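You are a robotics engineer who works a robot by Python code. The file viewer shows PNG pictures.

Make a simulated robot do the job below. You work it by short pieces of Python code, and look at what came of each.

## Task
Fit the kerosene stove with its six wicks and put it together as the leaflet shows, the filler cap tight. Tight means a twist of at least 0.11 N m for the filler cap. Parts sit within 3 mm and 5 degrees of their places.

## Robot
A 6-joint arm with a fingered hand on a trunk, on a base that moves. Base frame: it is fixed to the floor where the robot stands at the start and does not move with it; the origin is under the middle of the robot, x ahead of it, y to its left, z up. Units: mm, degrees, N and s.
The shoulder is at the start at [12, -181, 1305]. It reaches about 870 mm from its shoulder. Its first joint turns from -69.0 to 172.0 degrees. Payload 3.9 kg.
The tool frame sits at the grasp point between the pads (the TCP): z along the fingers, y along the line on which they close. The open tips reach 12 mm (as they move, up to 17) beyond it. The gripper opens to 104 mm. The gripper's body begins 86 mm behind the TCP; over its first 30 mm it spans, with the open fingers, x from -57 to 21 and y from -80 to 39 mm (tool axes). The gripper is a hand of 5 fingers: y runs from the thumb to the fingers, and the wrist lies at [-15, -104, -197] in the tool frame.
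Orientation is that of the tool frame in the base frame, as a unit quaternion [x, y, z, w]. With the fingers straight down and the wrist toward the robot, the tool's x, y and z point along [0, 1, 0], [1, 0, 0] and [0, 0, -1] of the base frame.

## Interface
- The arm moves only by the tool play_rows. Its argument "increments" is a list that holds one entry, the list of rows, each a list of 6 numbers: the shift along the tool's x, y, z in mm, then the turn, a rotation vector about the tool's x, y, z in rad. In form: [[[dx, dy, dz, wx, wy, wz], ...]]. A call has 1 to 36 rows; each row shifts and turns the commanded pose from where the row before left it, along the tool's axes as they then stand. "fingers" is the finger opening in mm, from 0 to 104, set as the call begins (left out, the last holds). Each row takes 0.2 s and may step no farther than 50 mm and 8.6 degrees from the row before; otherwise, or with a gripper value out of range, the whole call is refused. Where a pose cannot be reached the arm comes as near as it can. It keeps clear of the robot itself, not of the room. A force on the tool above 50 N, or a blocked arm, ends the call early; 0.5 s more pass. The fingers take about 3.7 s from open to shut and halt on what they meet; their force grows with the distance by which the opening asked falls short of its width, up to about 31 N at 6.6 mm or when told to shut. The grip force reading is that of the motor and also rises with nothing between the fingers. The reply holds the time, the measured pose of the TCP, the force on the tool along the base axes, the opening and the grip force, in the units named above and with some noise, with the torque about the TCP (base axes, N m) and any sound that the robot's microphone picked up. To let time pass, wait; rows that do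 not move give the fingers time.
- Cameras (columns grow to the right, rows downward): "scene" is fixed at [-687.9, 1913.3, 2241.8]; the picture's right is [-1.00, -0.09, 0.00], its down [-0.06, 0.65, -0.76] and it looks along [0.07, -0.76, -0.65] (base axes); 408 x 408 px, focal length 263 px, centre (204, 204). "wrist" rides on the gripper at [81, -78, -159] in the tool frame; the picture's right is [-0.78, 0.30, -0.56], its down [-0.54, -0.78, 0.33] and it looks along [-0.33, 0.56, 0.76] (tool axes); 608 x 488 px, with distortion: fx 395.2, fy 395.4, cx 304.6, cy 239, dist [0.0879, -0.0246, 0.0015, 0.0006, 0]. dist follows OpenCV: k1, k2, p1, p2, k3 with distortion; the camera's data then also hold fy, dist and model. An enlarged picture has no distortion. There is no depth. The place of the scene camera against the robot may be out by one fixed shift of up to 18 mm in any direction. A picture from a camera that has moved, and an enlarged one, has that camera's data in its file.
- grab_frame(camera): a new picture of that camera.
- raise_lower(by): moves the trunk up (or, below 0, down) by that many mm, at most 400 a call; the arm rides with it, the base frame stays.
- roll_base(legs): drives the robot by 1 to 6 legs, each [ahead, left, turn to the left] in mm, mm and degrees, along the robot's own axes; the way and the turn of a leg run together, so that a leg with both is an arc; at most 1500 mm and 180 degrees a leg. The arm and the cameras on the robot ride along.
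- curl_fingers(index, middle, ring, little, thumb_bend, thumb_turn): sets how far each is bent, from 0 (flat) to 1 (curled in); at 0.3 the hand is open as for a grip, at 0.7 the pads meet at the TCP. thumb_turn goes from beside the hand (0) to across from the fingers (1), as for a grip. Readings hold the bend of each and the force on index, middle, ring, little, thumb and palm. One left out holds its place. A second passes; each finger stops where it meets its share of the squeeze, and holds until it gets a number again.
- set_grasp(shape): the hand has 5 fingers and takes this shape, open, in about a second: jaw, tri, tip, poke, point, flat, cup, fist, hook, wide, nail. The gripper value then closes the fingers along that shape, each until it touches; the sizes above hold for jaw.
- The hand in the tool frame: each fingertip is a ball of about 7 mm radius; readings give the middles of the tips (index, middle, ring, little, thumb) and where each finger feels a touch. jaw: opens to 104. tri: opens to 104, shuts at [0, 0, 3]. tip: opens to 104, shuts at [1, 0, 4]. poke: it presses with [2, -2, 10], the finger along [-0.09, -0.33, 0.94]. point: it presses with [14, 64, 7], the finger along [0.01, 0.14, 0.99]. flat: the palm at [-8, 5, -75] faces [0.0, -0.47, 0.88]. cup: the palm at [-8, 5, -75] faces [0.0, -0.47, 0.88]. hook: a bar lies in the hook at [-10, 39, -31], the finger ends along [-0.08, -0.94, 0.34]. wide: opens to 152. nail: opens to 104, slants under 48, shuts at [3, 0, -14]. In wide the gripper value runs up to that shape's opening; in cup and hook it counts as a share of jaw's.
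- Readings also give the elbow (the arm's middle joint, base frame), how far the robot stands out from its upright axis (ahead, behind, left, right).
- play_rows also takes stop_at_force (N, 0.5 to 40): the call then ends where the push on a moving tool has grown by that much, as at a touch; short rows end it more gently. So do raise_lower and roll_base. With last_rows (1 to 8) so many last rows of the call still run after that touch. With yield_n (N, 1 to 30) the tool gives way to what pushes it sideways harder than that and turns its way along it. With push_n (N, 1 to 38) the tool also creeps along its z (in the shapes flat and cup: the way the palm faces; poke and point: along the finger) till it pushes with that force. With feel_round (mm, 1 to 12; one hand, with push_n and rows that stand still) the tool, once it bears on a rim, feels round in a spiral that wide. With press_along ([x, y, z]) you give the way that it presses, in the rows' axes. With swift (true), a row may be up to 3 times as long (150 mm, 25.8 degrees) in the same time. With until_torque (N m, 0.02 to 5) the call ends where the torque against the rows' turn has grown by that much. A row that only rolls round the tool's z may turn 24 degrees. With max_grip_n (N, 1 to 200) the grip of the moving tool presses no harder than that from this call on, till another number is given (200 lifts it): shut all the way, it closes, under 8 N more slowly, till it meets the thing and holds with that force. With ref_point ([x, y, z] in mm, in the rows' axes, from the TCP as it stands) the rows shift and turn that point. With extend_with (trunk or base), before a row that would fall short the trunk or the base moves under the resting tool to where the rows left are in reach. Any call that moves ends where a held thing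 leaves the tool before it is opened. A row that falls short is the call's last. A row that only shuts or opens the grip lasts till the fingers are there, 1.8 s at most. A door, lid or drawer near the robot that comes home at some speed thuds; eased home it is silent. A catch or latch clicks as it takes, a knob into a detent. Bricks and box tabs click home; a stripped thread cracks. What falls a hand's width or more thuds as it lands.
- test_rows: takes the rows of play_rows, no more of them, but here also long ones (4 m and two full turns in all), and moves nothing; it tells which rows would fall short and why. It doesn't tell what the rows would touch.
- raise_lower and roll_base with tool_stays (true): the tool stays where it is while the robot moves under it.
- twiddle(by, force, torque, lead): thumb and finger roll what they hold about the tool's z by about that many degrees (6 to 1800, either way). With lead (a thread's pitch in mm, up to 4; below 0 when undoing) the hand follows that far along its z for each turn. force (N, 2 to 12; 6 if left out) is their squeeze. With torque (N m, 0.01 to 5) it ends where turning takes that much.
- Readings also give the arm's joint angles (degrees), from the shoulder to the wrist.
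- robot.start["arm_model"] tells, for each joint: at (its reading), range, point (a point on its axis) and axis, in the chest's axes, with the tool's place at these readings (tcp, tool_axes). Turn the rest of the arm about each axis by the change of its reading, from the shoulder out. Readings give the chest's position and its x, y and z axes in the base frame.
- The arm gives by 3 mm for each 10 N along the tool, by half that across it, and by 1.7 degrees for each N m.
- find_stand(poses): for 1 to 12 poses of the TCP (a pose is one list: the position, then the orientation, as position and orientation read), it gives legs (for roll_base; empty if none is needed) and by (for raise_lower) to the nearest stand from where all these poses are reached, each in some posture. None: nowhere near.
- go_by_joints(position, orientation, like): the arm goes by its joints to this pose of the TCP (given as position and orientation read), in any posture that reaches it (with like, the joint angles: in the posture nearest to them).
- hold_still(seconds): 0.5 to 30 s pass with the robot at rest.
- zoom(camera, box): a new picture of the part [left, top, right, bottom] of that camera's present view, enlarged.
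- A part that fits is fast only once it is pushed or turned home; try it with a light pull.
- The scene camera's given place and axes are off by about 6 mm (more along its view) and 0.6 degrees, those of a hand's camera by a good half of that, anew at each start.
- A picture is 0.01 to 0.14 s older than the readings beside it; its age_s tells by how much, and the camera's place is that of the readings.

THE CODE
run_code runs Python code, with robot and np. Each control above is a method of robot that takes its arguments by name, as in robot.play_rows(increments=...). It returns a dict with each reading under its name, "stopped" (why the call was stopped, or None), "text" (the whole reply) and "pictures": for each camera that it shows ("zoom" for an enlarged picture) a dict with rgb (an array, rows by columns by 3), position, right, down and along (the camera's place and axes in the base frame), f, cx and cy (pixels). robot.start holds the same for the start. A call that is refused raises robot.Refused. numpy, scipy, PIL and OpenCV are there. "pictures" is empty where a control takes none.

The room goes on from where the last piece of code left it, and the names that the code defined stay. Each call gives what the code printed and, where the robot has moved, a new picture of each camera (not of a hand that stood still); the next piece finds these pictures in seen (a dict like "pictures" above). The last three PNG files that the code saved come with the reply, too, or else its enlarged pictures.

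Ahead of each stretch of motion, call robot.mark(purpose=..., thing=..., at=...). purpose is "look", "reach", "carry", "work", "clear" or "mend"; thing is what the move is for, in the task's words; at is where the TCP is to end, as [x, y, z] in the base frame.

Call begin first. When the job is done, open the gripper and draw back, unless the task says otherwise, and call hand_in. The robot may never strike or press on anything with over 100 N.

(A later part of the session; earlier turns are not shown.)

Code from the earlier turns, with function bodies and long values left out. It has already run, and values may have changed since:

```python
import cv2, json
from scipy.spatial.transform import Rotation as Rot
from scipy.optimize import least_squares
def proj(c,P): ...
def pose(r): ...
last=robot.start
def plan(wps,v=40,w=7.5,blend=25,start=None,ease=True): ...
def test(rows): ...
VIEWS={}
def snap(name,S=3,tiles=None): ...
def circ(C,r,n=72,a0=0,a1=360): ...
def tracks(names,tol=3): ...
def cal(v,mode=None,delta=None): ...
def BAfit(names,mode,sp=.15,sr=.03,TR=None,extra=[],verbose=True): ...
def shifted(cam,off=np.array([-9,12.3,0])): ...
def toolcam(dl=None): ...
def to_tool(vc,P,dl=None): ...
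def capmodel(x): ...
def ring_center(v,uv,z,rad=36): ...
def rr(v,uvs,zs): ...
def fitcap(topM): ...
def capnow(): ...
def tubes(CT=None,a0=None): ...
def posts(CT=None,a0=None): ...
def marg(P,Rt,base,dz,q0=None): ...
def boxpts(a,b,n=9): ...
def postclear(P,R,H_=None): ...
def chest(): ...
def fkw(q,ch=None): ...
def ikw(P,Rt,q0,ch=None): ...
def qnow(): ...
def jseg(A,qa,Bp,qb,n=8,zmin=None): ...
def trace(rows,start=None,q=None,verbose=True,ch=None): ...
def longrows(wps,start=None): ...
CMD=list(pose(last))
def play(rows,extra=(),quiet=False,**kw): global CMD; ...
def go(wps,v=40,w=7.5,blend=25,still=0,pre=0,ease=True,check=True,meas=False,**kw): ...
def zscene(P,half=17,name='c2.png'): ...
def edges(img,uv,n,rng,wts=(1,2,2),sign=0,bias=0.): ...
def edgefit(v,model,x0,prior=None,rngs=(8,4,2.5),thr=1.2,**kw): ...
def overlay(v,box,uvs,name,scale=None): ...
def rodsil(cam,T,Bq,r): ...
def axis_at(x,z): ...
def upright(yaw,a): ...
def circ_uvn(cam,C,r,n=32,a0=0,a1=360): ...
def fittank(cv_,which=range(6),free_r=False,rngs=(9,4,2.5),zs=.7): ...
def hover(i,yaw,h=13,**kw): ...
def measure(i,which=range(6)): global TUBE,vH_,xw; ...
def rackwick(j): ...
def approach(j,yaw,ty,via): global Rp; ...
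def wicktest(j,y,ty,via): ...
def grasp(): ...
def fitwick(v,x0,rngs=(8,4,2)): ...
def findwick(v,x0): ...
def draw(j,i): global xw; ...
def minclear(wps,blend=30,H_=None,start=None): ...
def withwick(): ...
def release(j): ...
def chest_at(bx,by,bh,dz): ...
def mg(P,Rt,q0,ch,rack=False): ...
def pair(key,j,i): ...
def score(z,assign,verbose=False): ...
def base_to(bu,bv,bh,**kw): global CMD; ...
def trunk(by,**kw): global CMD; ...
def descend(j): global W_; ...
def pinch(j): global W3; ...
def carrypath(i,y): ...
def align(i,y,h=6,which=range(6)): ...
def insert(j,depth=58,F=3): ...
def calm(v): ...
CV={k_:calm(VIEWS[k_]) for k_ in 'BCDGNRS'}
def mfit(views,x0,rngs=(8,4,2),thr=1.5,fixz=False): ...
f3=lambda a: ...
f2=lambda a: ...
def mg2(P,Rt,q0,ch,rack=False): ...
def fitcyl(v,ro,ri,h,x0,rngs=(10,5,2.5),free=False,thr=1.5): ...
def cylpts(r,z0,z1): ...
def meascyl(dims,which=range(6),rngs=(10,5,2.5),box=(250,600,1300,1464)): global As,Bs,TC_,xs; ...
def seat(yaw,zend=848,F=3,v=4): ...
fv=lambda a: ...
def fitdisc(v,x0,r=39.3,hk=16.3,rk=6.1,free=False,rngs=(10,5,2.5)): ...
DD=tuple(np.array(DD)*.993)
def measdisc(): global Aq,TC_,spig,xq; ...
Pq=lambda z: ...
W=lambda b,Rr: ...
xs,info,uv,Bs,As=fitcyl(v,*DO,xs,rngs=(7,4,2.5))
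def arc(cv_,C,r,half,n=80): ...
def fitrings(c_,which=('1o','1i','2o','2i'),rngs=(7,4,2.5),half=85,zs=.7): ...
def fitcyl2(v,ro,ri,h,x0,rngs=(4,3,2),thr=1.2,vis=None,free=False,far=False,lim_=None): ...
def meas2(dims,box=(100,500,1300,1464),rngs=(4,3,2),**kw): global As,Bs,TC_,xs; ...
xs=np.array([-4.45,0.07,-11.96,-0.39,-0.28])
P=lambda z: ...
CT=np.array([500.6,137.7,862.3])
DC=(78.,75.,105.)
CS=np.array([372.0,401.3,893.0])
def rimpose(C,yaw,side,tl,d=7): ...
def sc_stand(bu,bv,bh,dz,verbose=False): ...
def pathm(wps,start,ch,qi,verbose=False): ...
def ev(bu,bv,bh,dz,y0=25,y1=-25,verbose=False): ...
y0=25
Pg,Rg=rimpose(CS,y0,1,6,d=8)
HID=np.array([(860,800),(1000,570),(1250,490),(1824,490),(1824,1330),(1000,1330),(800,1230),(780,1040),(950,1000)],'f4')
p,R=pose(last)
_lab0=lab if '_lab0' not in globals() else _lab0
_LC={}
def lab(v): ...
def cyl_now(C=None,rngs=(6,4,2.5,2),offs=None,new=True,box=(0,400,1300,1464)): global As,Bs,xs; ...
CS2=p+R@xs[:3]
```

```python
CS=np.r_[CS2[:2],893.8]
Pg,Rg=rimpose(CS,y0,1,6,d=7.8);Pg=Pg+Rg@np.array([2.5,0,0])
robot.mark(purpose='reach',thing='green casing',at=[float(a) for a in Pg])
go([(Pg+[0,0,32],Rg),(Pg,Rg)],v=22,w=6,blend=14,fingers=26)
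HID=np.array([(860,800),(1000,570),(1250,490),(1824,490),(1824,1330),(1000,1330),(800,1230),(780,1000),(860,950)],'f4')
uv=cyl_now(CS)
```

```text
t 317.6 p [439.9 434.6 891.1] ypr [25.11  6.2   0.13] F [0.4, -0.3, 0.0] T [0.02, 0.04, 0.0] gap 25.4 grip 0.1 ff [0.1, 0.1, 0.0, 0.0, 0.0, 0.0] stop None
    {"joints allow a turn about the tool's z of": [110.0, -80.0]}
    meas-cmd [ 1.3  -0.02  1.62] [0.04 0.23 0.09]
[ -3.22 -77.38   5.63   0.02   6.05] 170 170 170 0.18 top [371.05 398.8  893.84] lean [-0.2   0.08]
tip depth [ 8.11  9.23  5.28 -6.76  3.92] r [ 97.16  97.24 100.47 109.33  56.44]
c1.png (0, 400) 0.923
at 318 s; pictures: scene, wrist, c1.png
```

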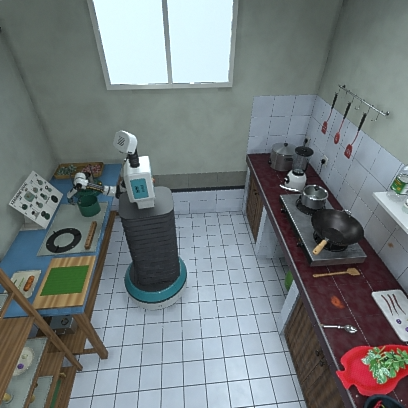

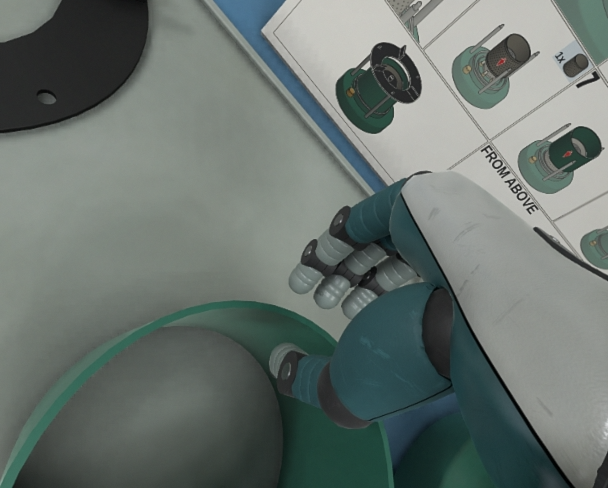

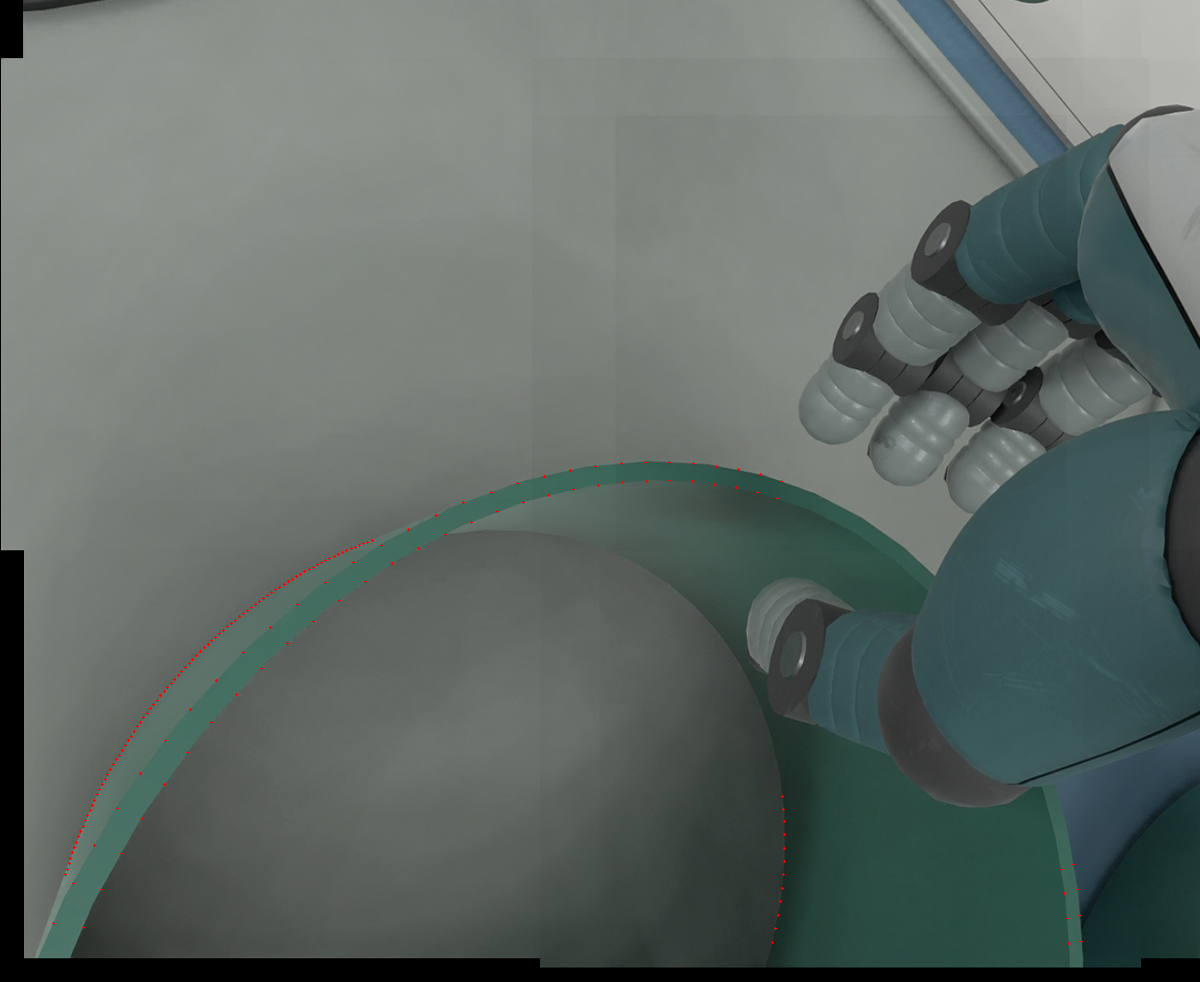

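```python
p,R=pose(last)
go([(p+[0,0,-2.8],Rg)],v=3,still=3,fingers=0,max_grip_n=200)
print(last['fingertips'],last['bend'])
uv=cyl_now()
```

```text
t 319.0 p [440.3 433.2 888.2] ypr [25.11  6.2   0.13] F [-0.4, -0.6, 0.2] T [0.05, -0.04, 0.05] gap 0.1 grip 31.1 ff [17.4, 6.4, 2.8, 0.0, 26.5, 0.0] stop None
    {'mean force': [-0.03, -0.3, 0.09], 'touch': [[5.1, 0.1, 4.4], [-10.7, -1.0, 4.1], [-25.5, -3.4, 1.0], None, [1.1, -1.7, 1.8]], "joints allow a turn about the tool's z of": [110.0, -80.0]}
    meas-cmd [ 0.4 -1.4 -0.1] [0.04 0.23 0.09]
[[6.3, 3.5, 4.0], [-11.2, 4.5, 2.6], [-27.3, 0.4, 0.4], [-42.2, 2.2, -13.2], [0.1, -7.5, 2.1]] [0.7, 0.71, 0.71, 0.72, 0.69, 1.0]
[ -2.43 -77.58   2.92  -0.04   6.06] 168 170 170 0.24 top [371.2  398.15 893.67] lean [-0.16  0.03]
tip depth [ 9.63  8.36  5.75 -7.58  6.58] r [80.98 82.12 81.69 90.27 69.82]
c1.png (0, 400) 0.923
at 319 s; pictures: scene, wrist, c1.png
```

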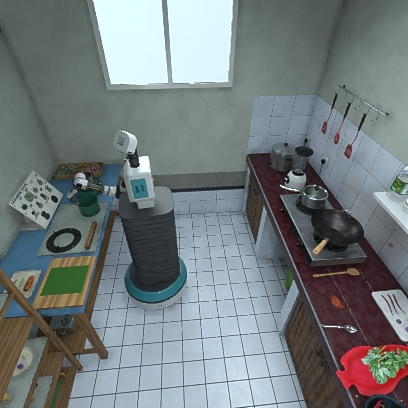

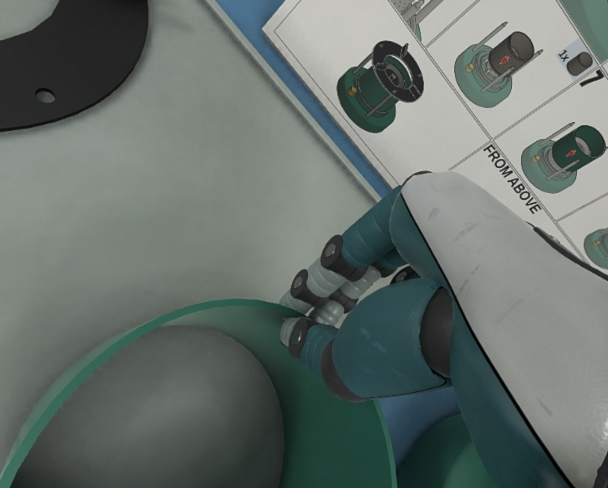

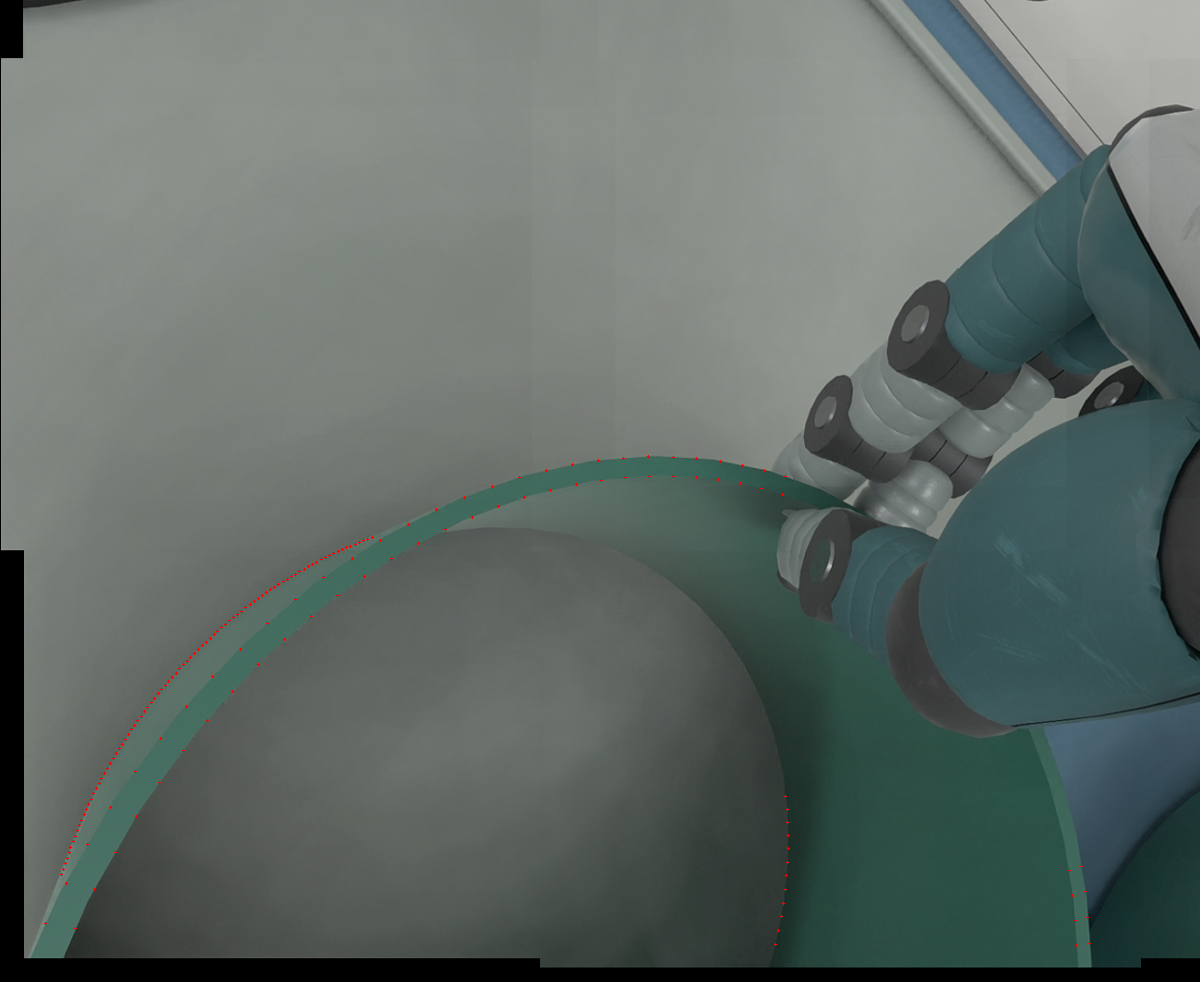

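```python
Pe,Re=rimpose(np.r_[CT[:2],954.5],-25,1,10)
robot.mark(purpose='carry',thing='green casing',at=[float(a) for a in Pe])
go([(CMD[0]+[0,0,30],None)],v=10)
print(last['fingertips'])
def piv(angs):
    o=[]
    for t in angs:
        Rx=Rot.from_euler('x',-t,degrees=True).as_matrix();c=np.array([0,-1,3.]);o.append(np.r_[Rx@(xs[:3]-c)+c-xs[:3],0,t])
    return o
uv=cyl_now(offs=piv(np.arange(-1,14,1.)))
```

```text
t 320.4 p [438.8 434.2 917.7] ypr [25.21  5.94  0.17] F [0.4, -0.9, -2.2] T [0.04, -0.13, -0.01] gap 0.1 grip 31.3 ff [18.1, 8.6, 1.5, 0.1, 27.4, 0.0] stop None
    {'touch': [[6.4, -0.3, 5.2], [-6.7, -0.1, 6.6], [-24.2, -6.7, 0.8], None, [1.3, -3.1, 0.9]], "joints allow a turn about the tool's z of": [110.0, -70.0]}
    meas-cmd [-1.22  0.02 -0.57] [ 0.16 -0.05  0.16]
[[6.5, 4.5, 3.4], [-9.0, 4.7, 2.3], [-27.4, -1.8, 0.1], [-41.8, 1.4, -13.0], [1.2, -8.1, 1.5]]
[ -1.15 -79.13   6.65   0.03  10.47] 62 86 171 0.63 top [367.45 399.37 919.28] lean [4.01 2.1 ]
tip depth [12.01 10.96  7.6  -4.7   7.85] r [83.18 83.59 81.57 92.2  70.82]
c1.png (0, 400) 0.923
at 320 s; pictures: scene, wrist, c1.png
```

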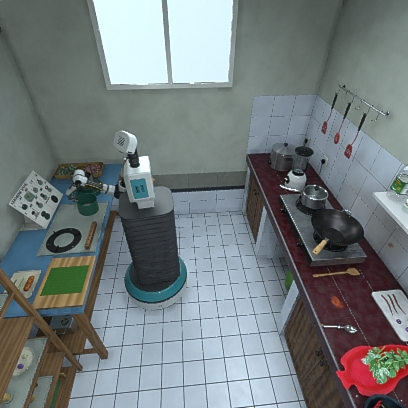

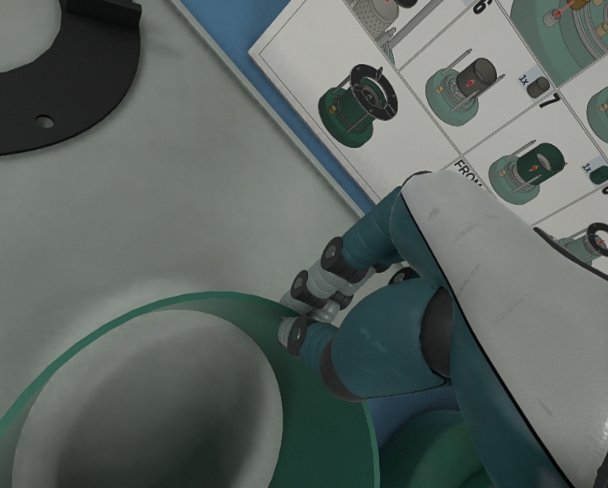

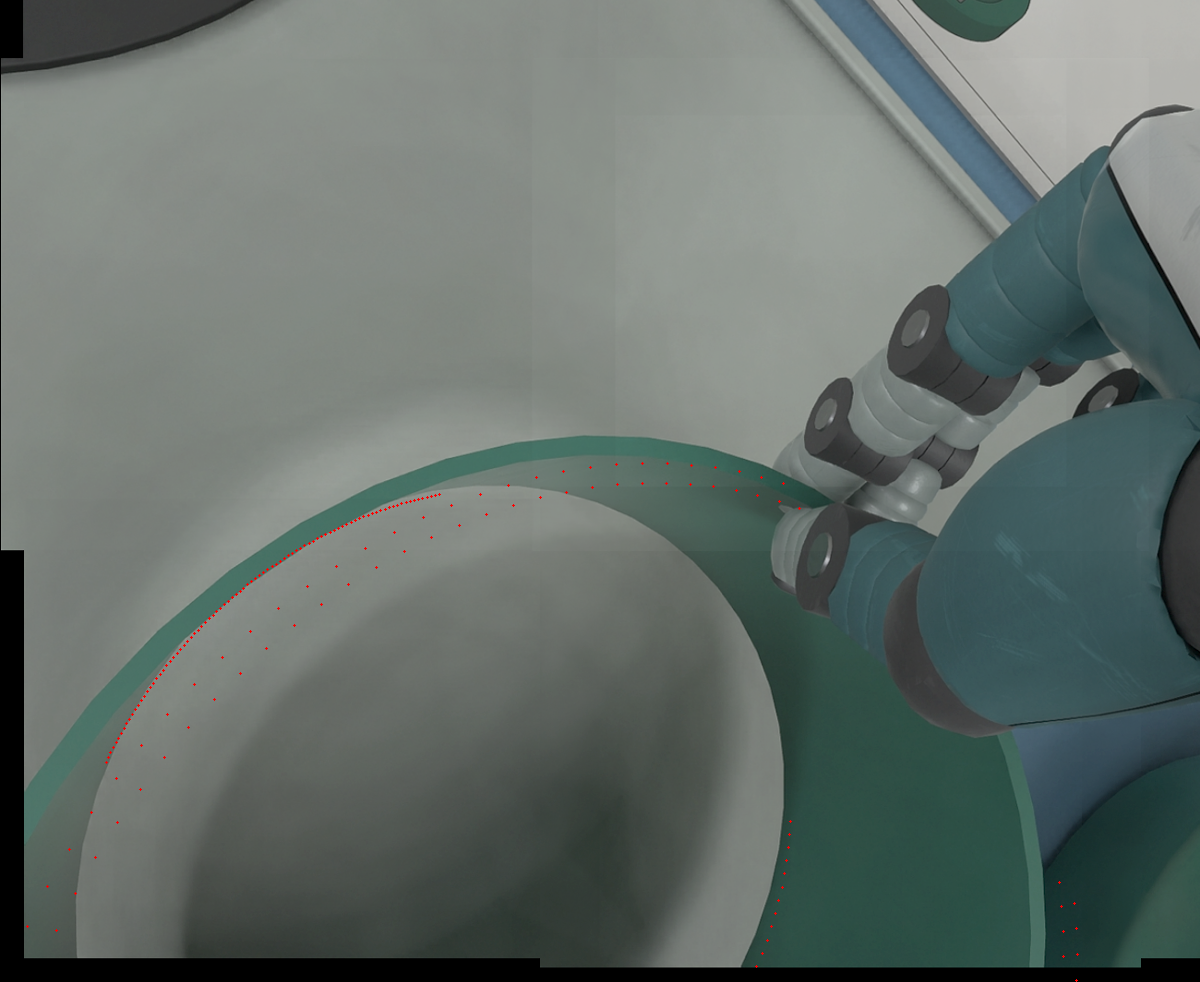

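```python
TCAM=toolcam()
def axis_of(x):
    a=np.array([np.tan(np.radians(x[3])),np.tan(np.radians(x[4])),1]);return a/np.linalg.norm(a)
def tool_ray(uv):
    tc=TCAM;d=np.outer((uv[:,0]-tc['cx'])/tc['f'],tc['right'])+np.outer((uv[:,1]-tc['cy'])/tc['f'],tc['down'])+tc['along'];return d
def ptsfit(sets,x0):
    def res(x):
        a=axis_of(x);o=[]
        for uv,r,h in sets:
            C=x[:3]+h*a;d=tool_ray(uv);t=((C-TCAM['position'])@a)/(d@a);o.append(np.linalg.norm(TCAM['position']+t[:,None]*d-C,axis=1)-r)
        return np.concatenate(o)
    s=least_squares(res,x0,loss='soft_l1');return s.x,np.abs(s.fun).max()
def fitcas(v,x0,rngs=(6,4,2.5,2)):
    tc=TCAM;ro,ri,h=DC;t=np.radians(np.arange(0,360,2.))
    def pts(x):
        a=axis_of(x);e1=np.cross([0,1.,0],a);e1/=np.linalg.norm(e1);nn=np.outer(np.cos(t),e1)+np.outer(np.sin(t),np.cross(a,e1))
        return np.vstack([x[:3]+hh*a+r*nn for r,hh in ((ro,0),(ri,0),(ri,h),(ro,h))]),np.tile(nn,(4,1)),a
    x0=np.array(x0,float);P,nn,a=pts(x0);n=len(t);cp=tc['position'];ok=np.ones(4*n,bool)
    d=P-cp;Q=cp+d*(((x0[:3]-cp)@a)/(d@a))[:,None];rq=np.linalg.norm(Q-x0[:3],axis=1)
    ok[2*n:3*n]=rq[2*n:3*n]<ri-1;ok[3*n:]=(rq[3*n:]>ro+1)&((d[3*n:]*nn[3*n:]).sum(1)<0)
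    u=proj(tc,P);ok&=(u[:,1]<1428)&(u[:,0]>35)&np.array([cv2.pointPolygonTest(HID,(float(a_),float(b_)),False)<0 for a_,b_ in u])
    def model(x):
        P,nn,a=pts(x);P=P[ok];uv=proj(tc,P);tn=proj(tc,P+.1*np.cross(a,nn[ok]))-uv;tn/=np.linalg.norm(tn,axis=1)[:,None];return uv,np.c_[tn[:,1],-tn[:,0]]
    x,info=edgefit(v,model,x0,prior=lambda x:(x-x0)/[5,5,5,3,3],rngs=rngs,thr=1.2,bias=.7)
    return x,info,model(x)[0]
def cas_now(offs=(np.zeros(5),),new=True,extra=None,rngs=(6,4,2.5,2)):
    global xs,Bs,As,UVc
    p,R=pose(last);v=snap('tmp') if new else VIEWS['tmp']
    xs,info,uv=max((fitcas(v,xs+o,rngs) for o in offs),key=lambda r:r[1]['inl']);xs,info,UVc=fitcas(v,xs,(3,2));As=axis_of(xs);Bs=xs[:3]+DC[2]*As
    print(last['t'],xs,info['inl'],info['n'],len(UVc),info['med'],'bottom',p+R@Bs,'lean',(R@As)[:2]*57.3)
    ft=np.array(last['fingertips'])-xs[:3];d=ft@As;print('tip depth',d,'r',np.linalg.norm(ft-np.outer(d,As),axis=1))
    overlay(v,(0,400,1300,1464),UVc,'c1.png')
cp_=lambda L:np.array(L)/.923+[0,400]
xs,e=ptsfit([(cp_([(600,436),(447,459),(300,523),(160,628),(25,790),(715,448),(1030,800),(1044,930)]),78,0),(cp_([(610,455),(470,475),(30,835),(1030,900)]),75,0),(cp_([(500,485),(660,530),(760,665),(783,790),(745,960),(78,900),(110,760)]),75,105)],xs);print(xs,e)
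cas_now(new=False);cas_now()
```

```text
[  6.36 -77.31  10.67  -2.42  11.45] 0.7641021096647904
320.4 [  6.35 -77.31  10.57  -2.36  11.34] 164 164 164 0.23 bottom [376.12 407.39 810.75] lean [5.78 0.35]
tip depth [ 9.04  8.62  5.93 -5.69  4.91] r [81.62 83.39 83.15 95.06 69.81]
c1.png (0, 400) 0.923
320.4 [  6.35 -77.31  10.56  -2.36  11.33] 164 164 164 0.23 bottom [376.12 407.39 810.76] lean [5.78 0.35]
tip depth [ 9.05  8.63  5.94 -5.68  4.93] r [81.62 83.39 83.15 95.06 69.82]
c1.png (0, 400) 0.923
at 320 s; pictures: c1.png
```

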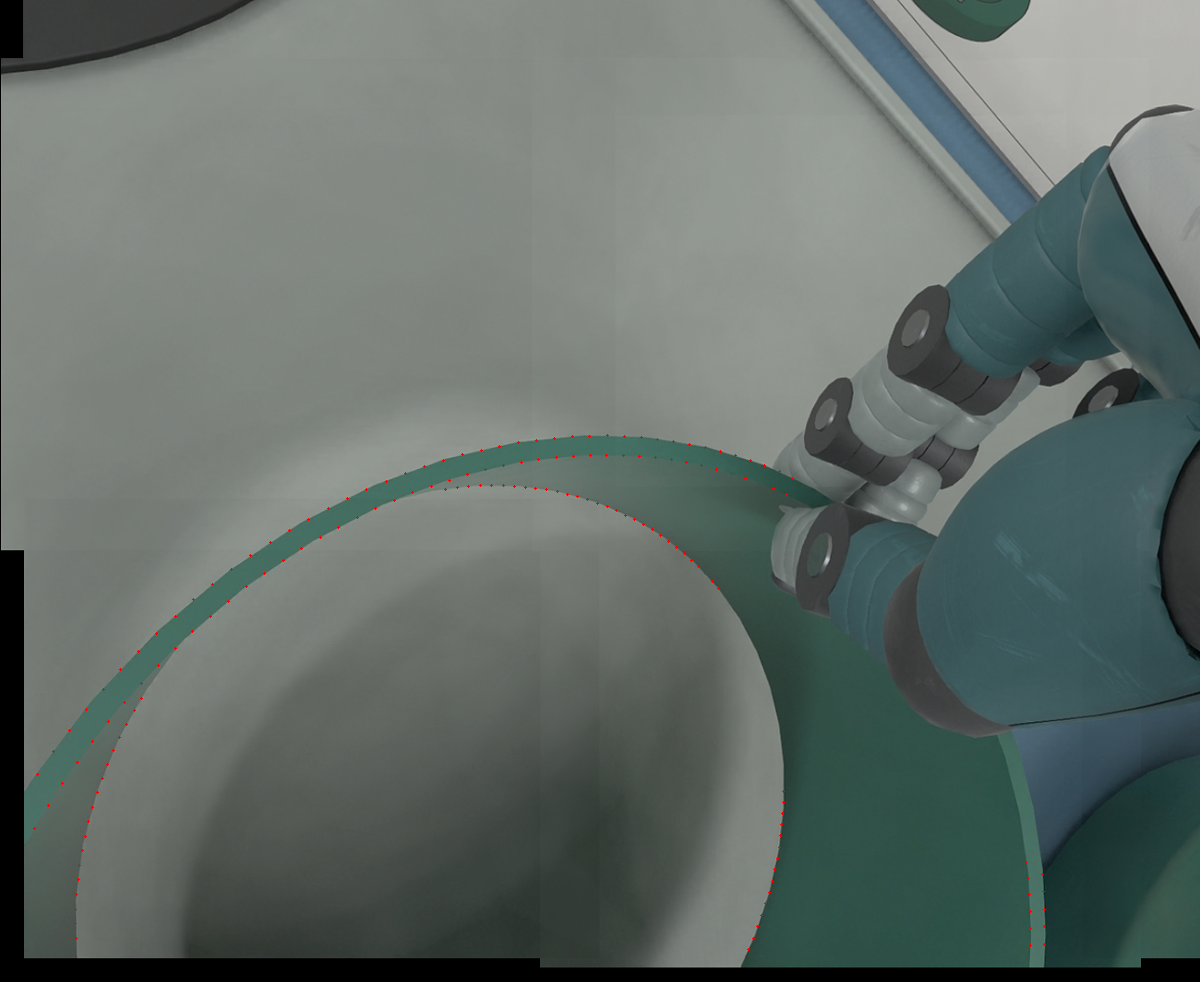

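```python
p,R=pose(last);Rt=upright(24,As);b=p+R@Bs
go([(b+[2,0,14]-Rt@Bs,Rt)],v=8,w=2,still=5)
cas_now(offs=[np.r_[a,0,0,0,0]+o for a in (0,2,4) for o in piv((0,1,2))])
```

```text
t 322.4 p [451.6 434.4 925. ] ypr [24.08 11.24  2.16] F [-0.6, 0.7, -1.8] T [0.08, -0.16, 0.01] gap 0.1 grip 30.6 ff [18.9, 9.1, 1.2, 0.1, 28.6, 0.1] stop None
    {'mean force': [-0.15, 0.01, -2.51], 'touch': [[5.8, 0.4, 5.2], [-6.0, -0.2, 8.5], [-25.5, -6.6, 1.1], None, [1.3, -2.9, 0.7]], "joints allow a turn about the tool's z of": [100.0, -70.0]}
    meas-cmd [-0.26  1.24  0.33] [-0.15 -0.16 -0.12]
322.4 [  6.92 -77.78  13.21  -3.54  12.3 ] 90 104 169 0.34 bottom [379.37 407.53 822.52] lean [ 1.5  -0.81]
tip depth [ 8.64  7.87  4.03 -5.78  3.94] r [81.1  84.34 83.78 96.42 70.25]
c1.png (0, 400) 0.923
at 322 s; pictures: scene, wrist, c1.png
```

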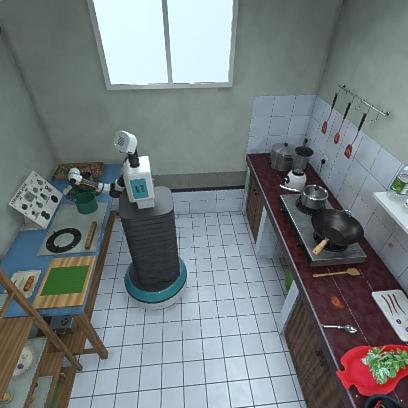

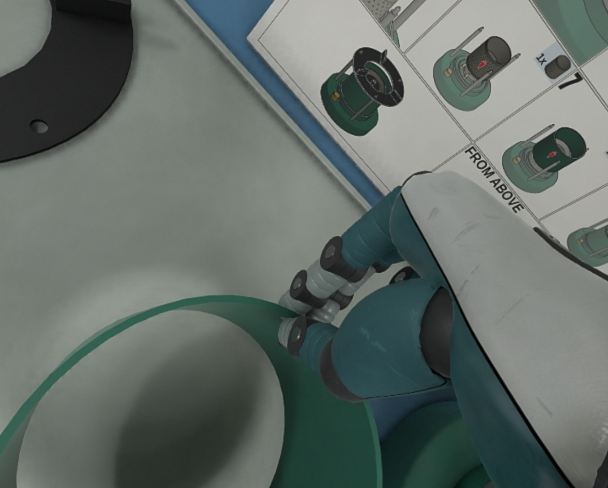

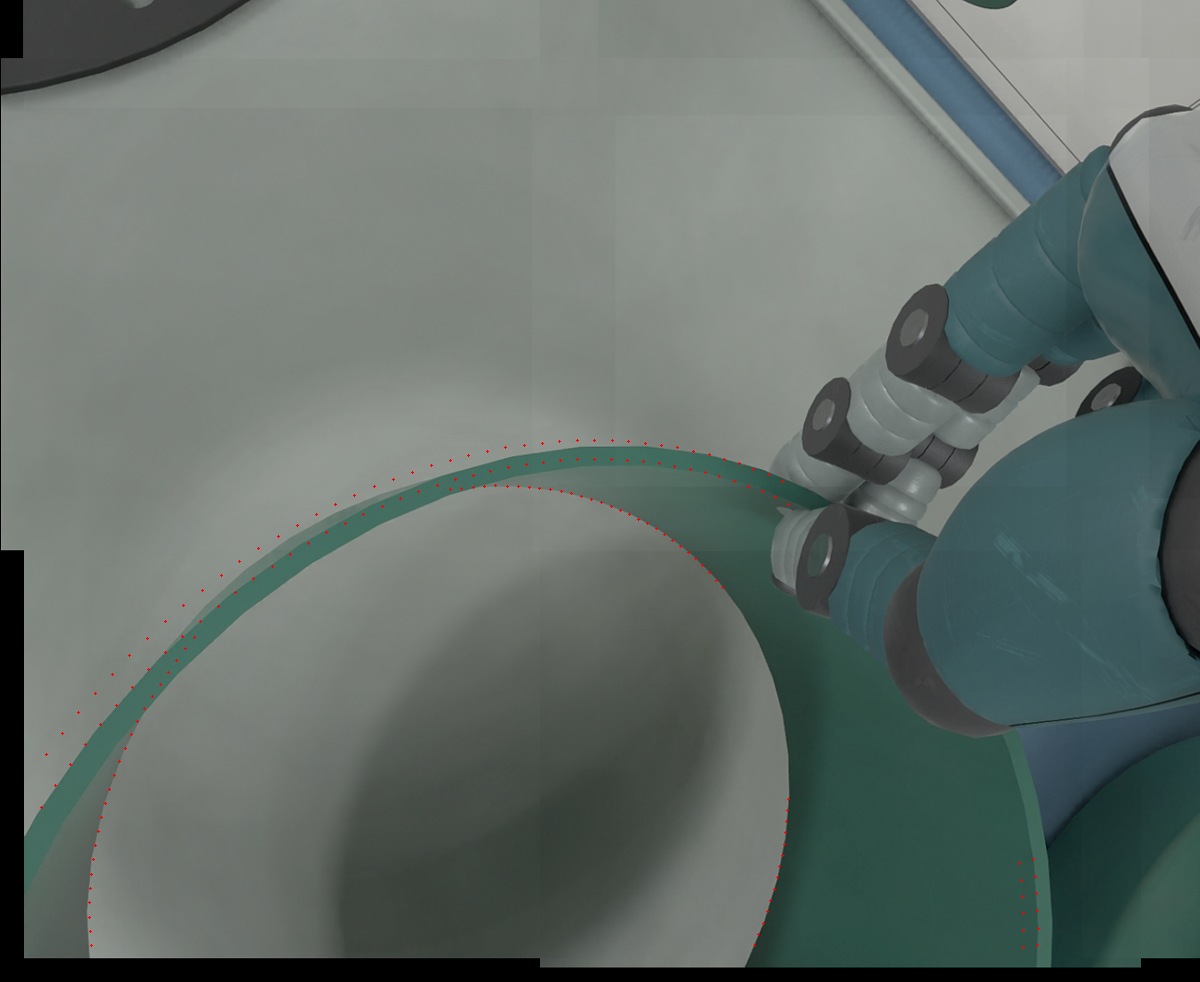

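```python
xs,e=ptsfit([(cp_([(620,447),(510,456),(367,503),(165,650),(30,820),(715,458),(1035,800),(1051,930)]),78,0),(cp_([(620,466),(245,610),(30,885),(1036,900)]),75,0),(cp_([(520,487),(660,531),(770,680),(789,790),(747,962),(87,910),(112,780)]),75,105)],xs);print(xs,e)
cas_now(new=False)
```

```text
[  4.01 -77.78  11.25  -2.05  11.89] 0.5852288108193306
322.4 [  3.76 -77.62  11.24  -1.89  11.94] 166 166 166 0.24 bottom [379.38 407.23 824.27] lean [0.52 0.52]
tip depth [ 9.93  8.69  4.39 -5.89  5.13] r [80.67 83.33 82.07 94.19 69.52]
c1.png (0, 400) 0.923
at 322 s; pictures: c1.png
```

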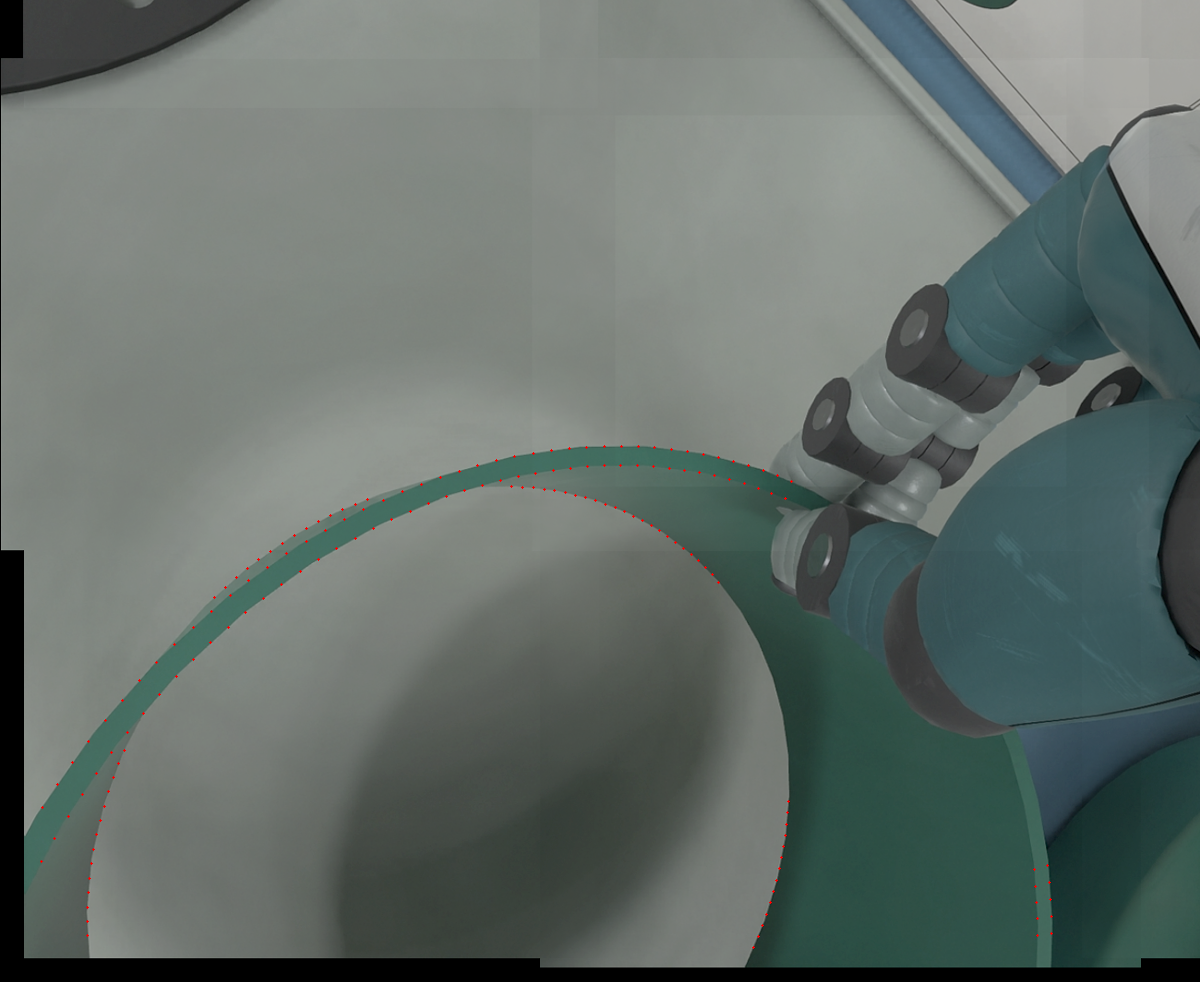

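```python
W=lambda b,yaw:(np.array(b,float)-upright(yaw,As)@Bs,upright(yaw,As))
wps=[W((395,405,890),22),W((470,360,1003),8),W((CT[0]-1,CT[1]-1.5,1003),-25)]
CL=np.array([xs[:3]+h*As+78*(np.cos(t)*np.array([1,0,0])+np.sin(t)*np.cross(As,[1,0,0])) for h in (0,35,70,105) for t in np.linspace(0,6.28,60)])
print(minclear(wps,blend=30,H_=CL),minclear(wps+[W((CT[0],CT[1],849),-25)],blend=30))
print(test(longrows(wps+[W((CT[0],CT[1],845),-25)]))[:200])
rows=plan(wps,v=22,w=4,blend=30,start=tuple(CMD));print(len(rows))
for a in trace(rows,start=tuple(CMD),verbose=False):print((a[0]+a[1]@Bs).round(1),a[2].round())
```

```text
(np.float64(16.5), np.float64(0.51), np.float64(0.0)) (np.float64(48.5), np.float64(0.43), np.float64(0.1))
every row is in reach
fingertips at the last pose, as now bent (base frame): [[575.0, 106.0, 940.0], [569.0, 91.0, 941.0], [557.0, 77.0, 945.0], [555.0, 60.0, 956.0], [563.0, 105.0, 944.0]]
24
[381.7 406.2 833.9] [  30.   12.   97.   17. -101.   -2.]
[386.3 405.8 853.4] [  33.   12.   97.   17. -103.   -1.]
[391.9 404.7 874.4] [  36.   13.   96.   17. -106.   -1.]
[399.3 401.3 893.7] [  39.   13.   95.   17. -107.   -0.]
[408.6 396.5 911.1] [  42.   14.   93.   17. -108.    1.]
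[419.3 390.  927.4] [  45.   15.   91.   17. -109.    2.]
[430.1 383.5 943.7] [  48.   16.   88.   17. -109.    2.]
[440.9 377.  960. ] [  51.   17.   84.   16. -109.    3.]
[451.9 370.6 976.3] [  55.   18.   81.   15. -109.    3.]
[462.  362.9 991. ] [  58.   18.   77.   15. -109.    3.]
[ 468.7  351.1 1000. ] [  60.   20.   74.   14. -108.    4.]
[ 472.   335.2 1003. ] [  61.   22.   73.   15. -108.    5.]
[ 473.7  317.1 1003. ] [  60.   24.   72.   15. -107.    6.]
[ 475.6  298.9 1003. ] [  61.   26.   70.   16. -106.    7.]
[ 477.6  280.7 1003. ] [  61.   28.   69.   16. -105.    8.]
[ 479.8  262.5 1003. ] [  61.   30.   67.   17. -104.    9.]
[ 482.2  244.3 1003. ] [  62.   32.   64.   17. -102.    9.]
[ 484.8  226.  1003. ] [  63.   34.   61.   16. -101.   10.]
[ 487.5  207.7 1003. ] [ 64.  35.  58.  16. -99.  10.]
[ 490.4  189.3 1003. ] [ 66.  37.  54.  15. -97.  10.]
[ 493.5  170.9 1003. ] [ 69.  38.  49.  13. -94.  10.]
[ 496.5  153.6 1003. ] [ 72.  39.  43.  11. -91.   9.]
[ 498.5  142.  1003. ] [ 75.  39.  37.   9. -89.   9.]
[ 499.6  136.2 1003. ] [ 76.  39.  34.   8. -87.   9.]
at 322 s; pictures: scene, wrist
```

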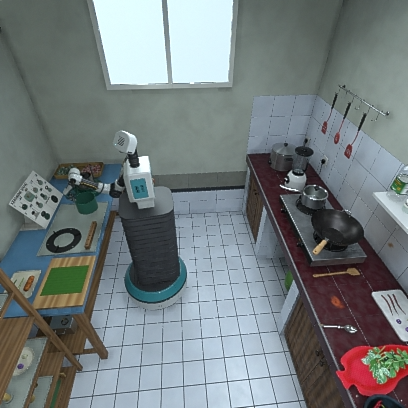

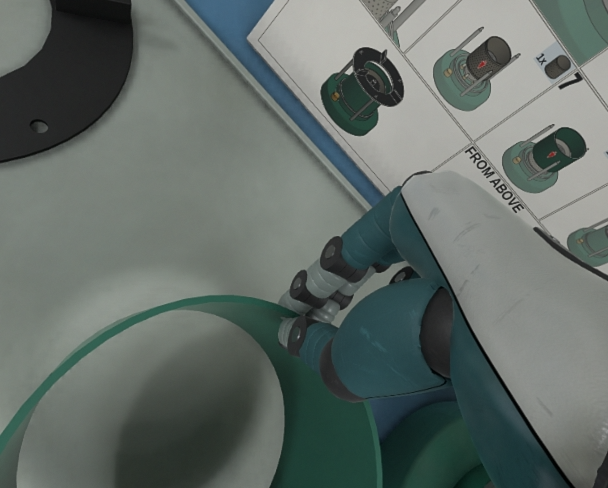

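```python
go(wps,v=22,w=4,blend=30)
GR=lambda:[np.r_[a,0,0,b,0]+o for a in (-2,0,2) for b in (-.7,.7) for o in piv((0,1))]
cas_now(offs=GR())
c_=cal(VIEWS['tmp']);c=np.array(CT)
overlay(VIEWS['tmp'],(0,400,1300,1464),np.r_[UVc,proj(c_,np.r_[circ(c+[0,0,-3.9],84.3),circ(c+[.9,-.3,82.5],59.7),circ(c+[.7,-.3,76.7],39.3),np.array(posts())])],'c1.png')
```

```text
t 328.4 p [ 567.4  100.2 1105.1] ypr [-24.86  11.63   1.85] F [-0.6, -0.3, -2.0] T [-0.06, -0.11, 0.02] gap 0.1 grip 30.9 ff [17.7, 11.3, 0.5, 0.0, 28.9, 0.1] stop None
    {'touch': [[5.2, 0.2, 5.2], [-4.0, -0.9, 8.6], [-24.0, -7.0, 0.8], None, [2.1, -1.9, 1.3]], "joints allow a turn about the tool's z of": [30.0, -20.0]}
    meas-cmd [-1.49  0.57  2.28] [-0.16 -0.26 -0.05]
328.4 [  5.06 -77.66  11.93  -1.29  12.35] 165 167 170 0.23 bottom [ 500.14  138.47 1004.25] lean [0.88 0.2 ]
tip depth [ 9.08  8.59  5.04 -6.41  4.97] r [79.56 82.06 83.13 95.   69.73]
c1.png (0, 400) 0.923
c1.png (0, 400) 0.923
at 328 s; pictures: scene, wrist, c1.png
```

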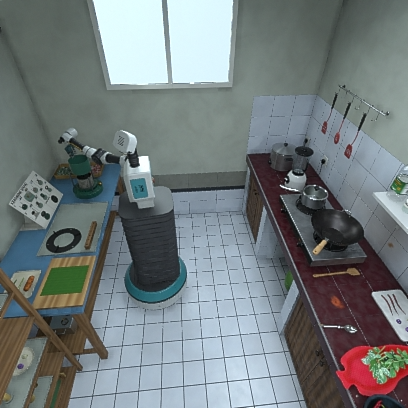

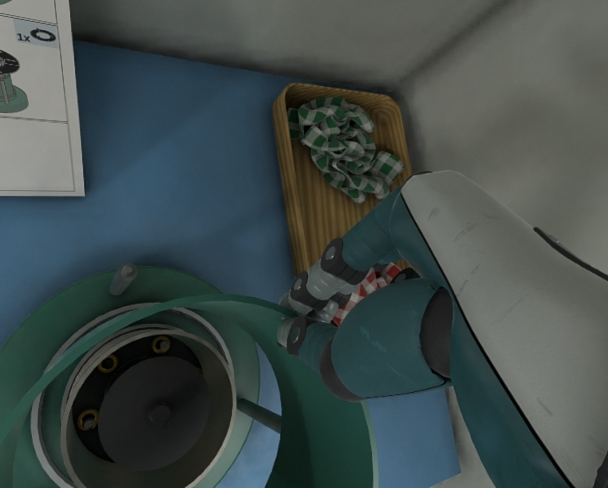

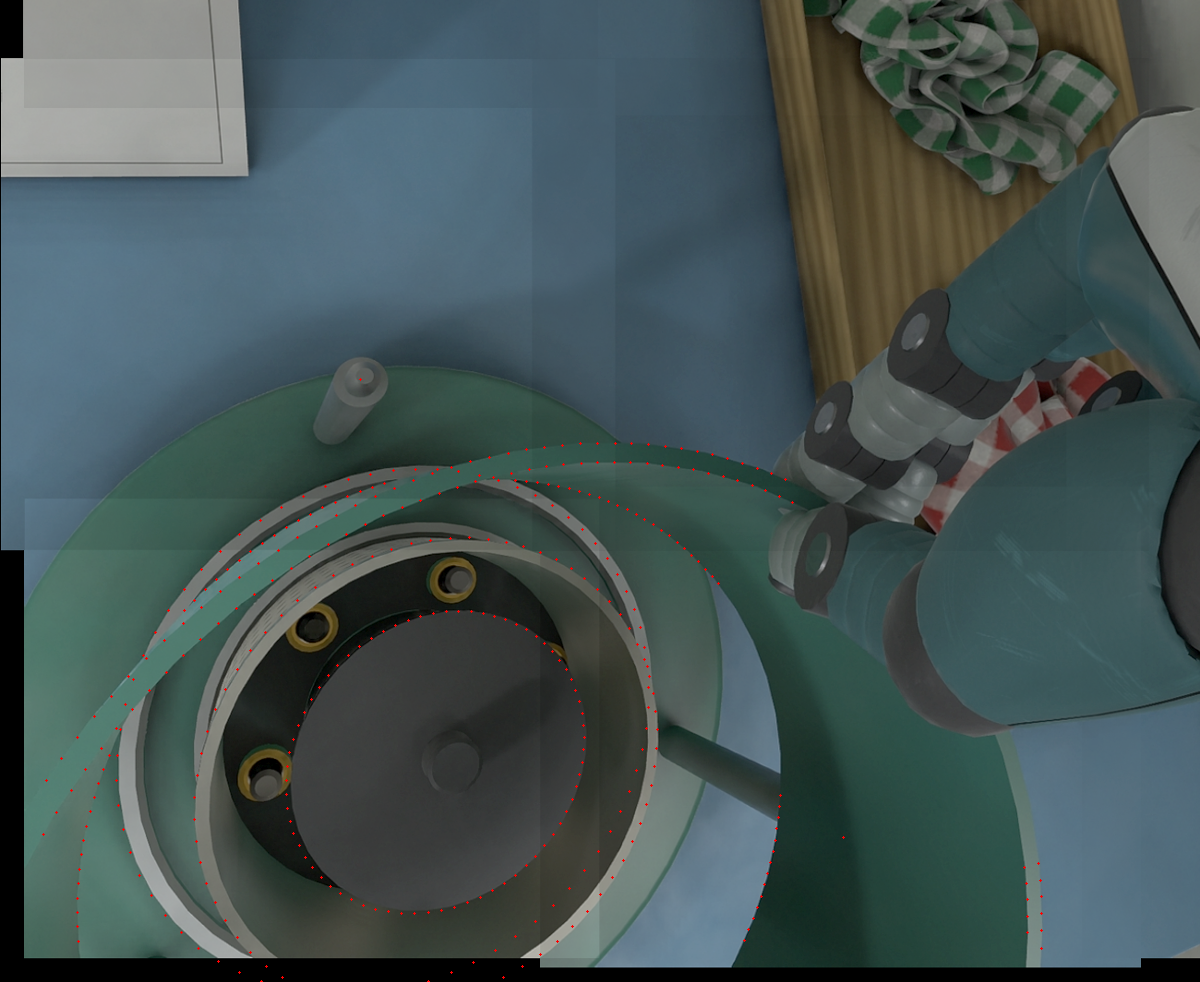

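```python
VIEWS['AB']=VIEWS['tmp'];CV['AB']=c_
def fitc(c_,C0,rs,rngs=(6,4,2.5),zs=.7,a0=0,a1=358,n=150):
    C0=np.array(C0,float)
    def full(x):
        o=[circ_uvn(c_,x,r,n,a0,a1) for r in rs];return np.vstack([q[0] for q in o]),np.vstack([q[1] for q in o])
    u=full(C0)[0];ok=(u[:,1]<1428)&(u[:,0]>35)&np.array([cv2.pointPolygonTest(HID,(float(a_),float(b_)),False)<0 for a_,b_ in u])
    model=lambda x:tuple(q[ok] for q in full(x))
    x,info=edgefit(c_,model,C0,prior=lambda x:(x-C0)/[5,5,zs],rngs=rngs,thr=1.,bias=.6);return x,(info['inl'],info['n'],int(ok.sum()),info['med']),model(x)[0]
for nm,o,rs in (('ring2',[0,0,-3.93],(84.33,80.1)),('sleeve',[.9,-.3,82.5],(59.7,56.6)),('disc',[.7,-.3,76.7],(DD[0],))):
    x,i_,_=fitc(c_,CT+o,rs);print(nm,x,i_)
print(fittank(c_,[0,1,2])[:2],DD)
```

```text
ring2 [501.65 137.1  860.35] (180, 202, 250, 0.24)
sleeve [500.86 137.15 944.92] (233, 238, 238, 0.23)
disc [501.93 136.74 940.41] (147, 150, 150, 0.22)
(array([501.46, 136.98, 863.42, -10.06,   7.74,  45.78]), {'n': 87, 'inl': 85, 'med': 0.03, 'sd': array([0.08, 0.07, 0.51, 0.04, 0.02, 0.06])}) (np.float64(38.83500376601421), np.float64(16.363487549950314), np.float64(6.016522457829788))
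at 328 s; pictures: none, as the robot has not moved
```

```python
CT=np.array([501.2,137.2,862.6])
go([W((CT[0],CT[1],975),-25),W((CT[0],CT[1],868),-25)],v=16,w=3,blend=10)
def cas_meas(offs=None):
    global TC_
    cas_now(offs=offs or [np.r_[a,0,0,b,0]+o for a in (-1.5,0,1.5) for b in (0,) for o in piv((-.5,0,.6))])
    c_=cal(VIEWS['tmp']);p,R=pose(last)
    x1,i1,u1=fitc(c_,CT+[-.7,.1,82],(59.7,56.6),rngs=(8,4,2.5));x2,i2,u2=fitc(c_,x1+[1,-.4,-5],(DD[0],),rngs=(8,4,2.5));print('sleeve',x1,i1,'disc',x2,i2)
    TC_=(x1-[-.7,.1,82]+x2-[.3,-.3,77])/2;print('tank',TC_,'centre - bottom',(TC_-(p+R@Bs))[:2],'bottom z',(p+R@Bs)[2]-TC_[2]+862.3,'top - centre',(p+R@xs[:3]-TC_)[:2])
    overlay(VIEWS['tmp'],(0,400,1300,1464),np.r_[UVc,u1,u2,proj(c_,np.r_[circ(TC_+[0,0,-3.9],84.3),circ(TC_+[0,0,-3.9],64.5)])],'c1.png')
cas_meas()
```

```text
t 331.0 p [569.4  99.5 968. ] ypr [-25.02  12.16   1.22] F [-0.7, 0.4, -2.1] T [-0.09, -0.16, 0.0] gap 0.1 grip 30.6 ff [17.8, 11.2, 0.6, 0.0, 28.8, 0.1] stop None
    {'touch': [[5.9, 0.9, 5.7], [-4.7, -0.4, 9.1], [-24.2, -6.8, 0.9], None, [2.5, -2.6, 1.5]], "joints allow a turn about the tool's z of": [20.0, -20.0]}
    meas-cmd [-0.68  0.09  0.07] [-0.14 -0.14 -0.14]
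331.0 [  5.09 -77.63  12.3   -1.22  12.64] 153 156 172 0.24 bottom [501.35 137.16 867.45] lean [ 0.43 -0.2 ]
tip depth [ 9.11  8.61  5.01 -6.42  4.94] r [79.57 82.07 83.17 95.09 69.76]
c1.png (0, 400) 0.923
sleeve [500.7  136.71 945.45] (112, 112, 112, 0.24) disc [501.8  136.27 939.83] (81, 81, 81, 0.25)
tank [501.45 136.59 863.14] centre - bottom [ 0.1  -0.57] bottom z 866.6074996382359 top - centre [-0.88  0.93]
c1.png (0, 400) 0.923
at 331 s; pictures: scene, wrist, c1.png
```

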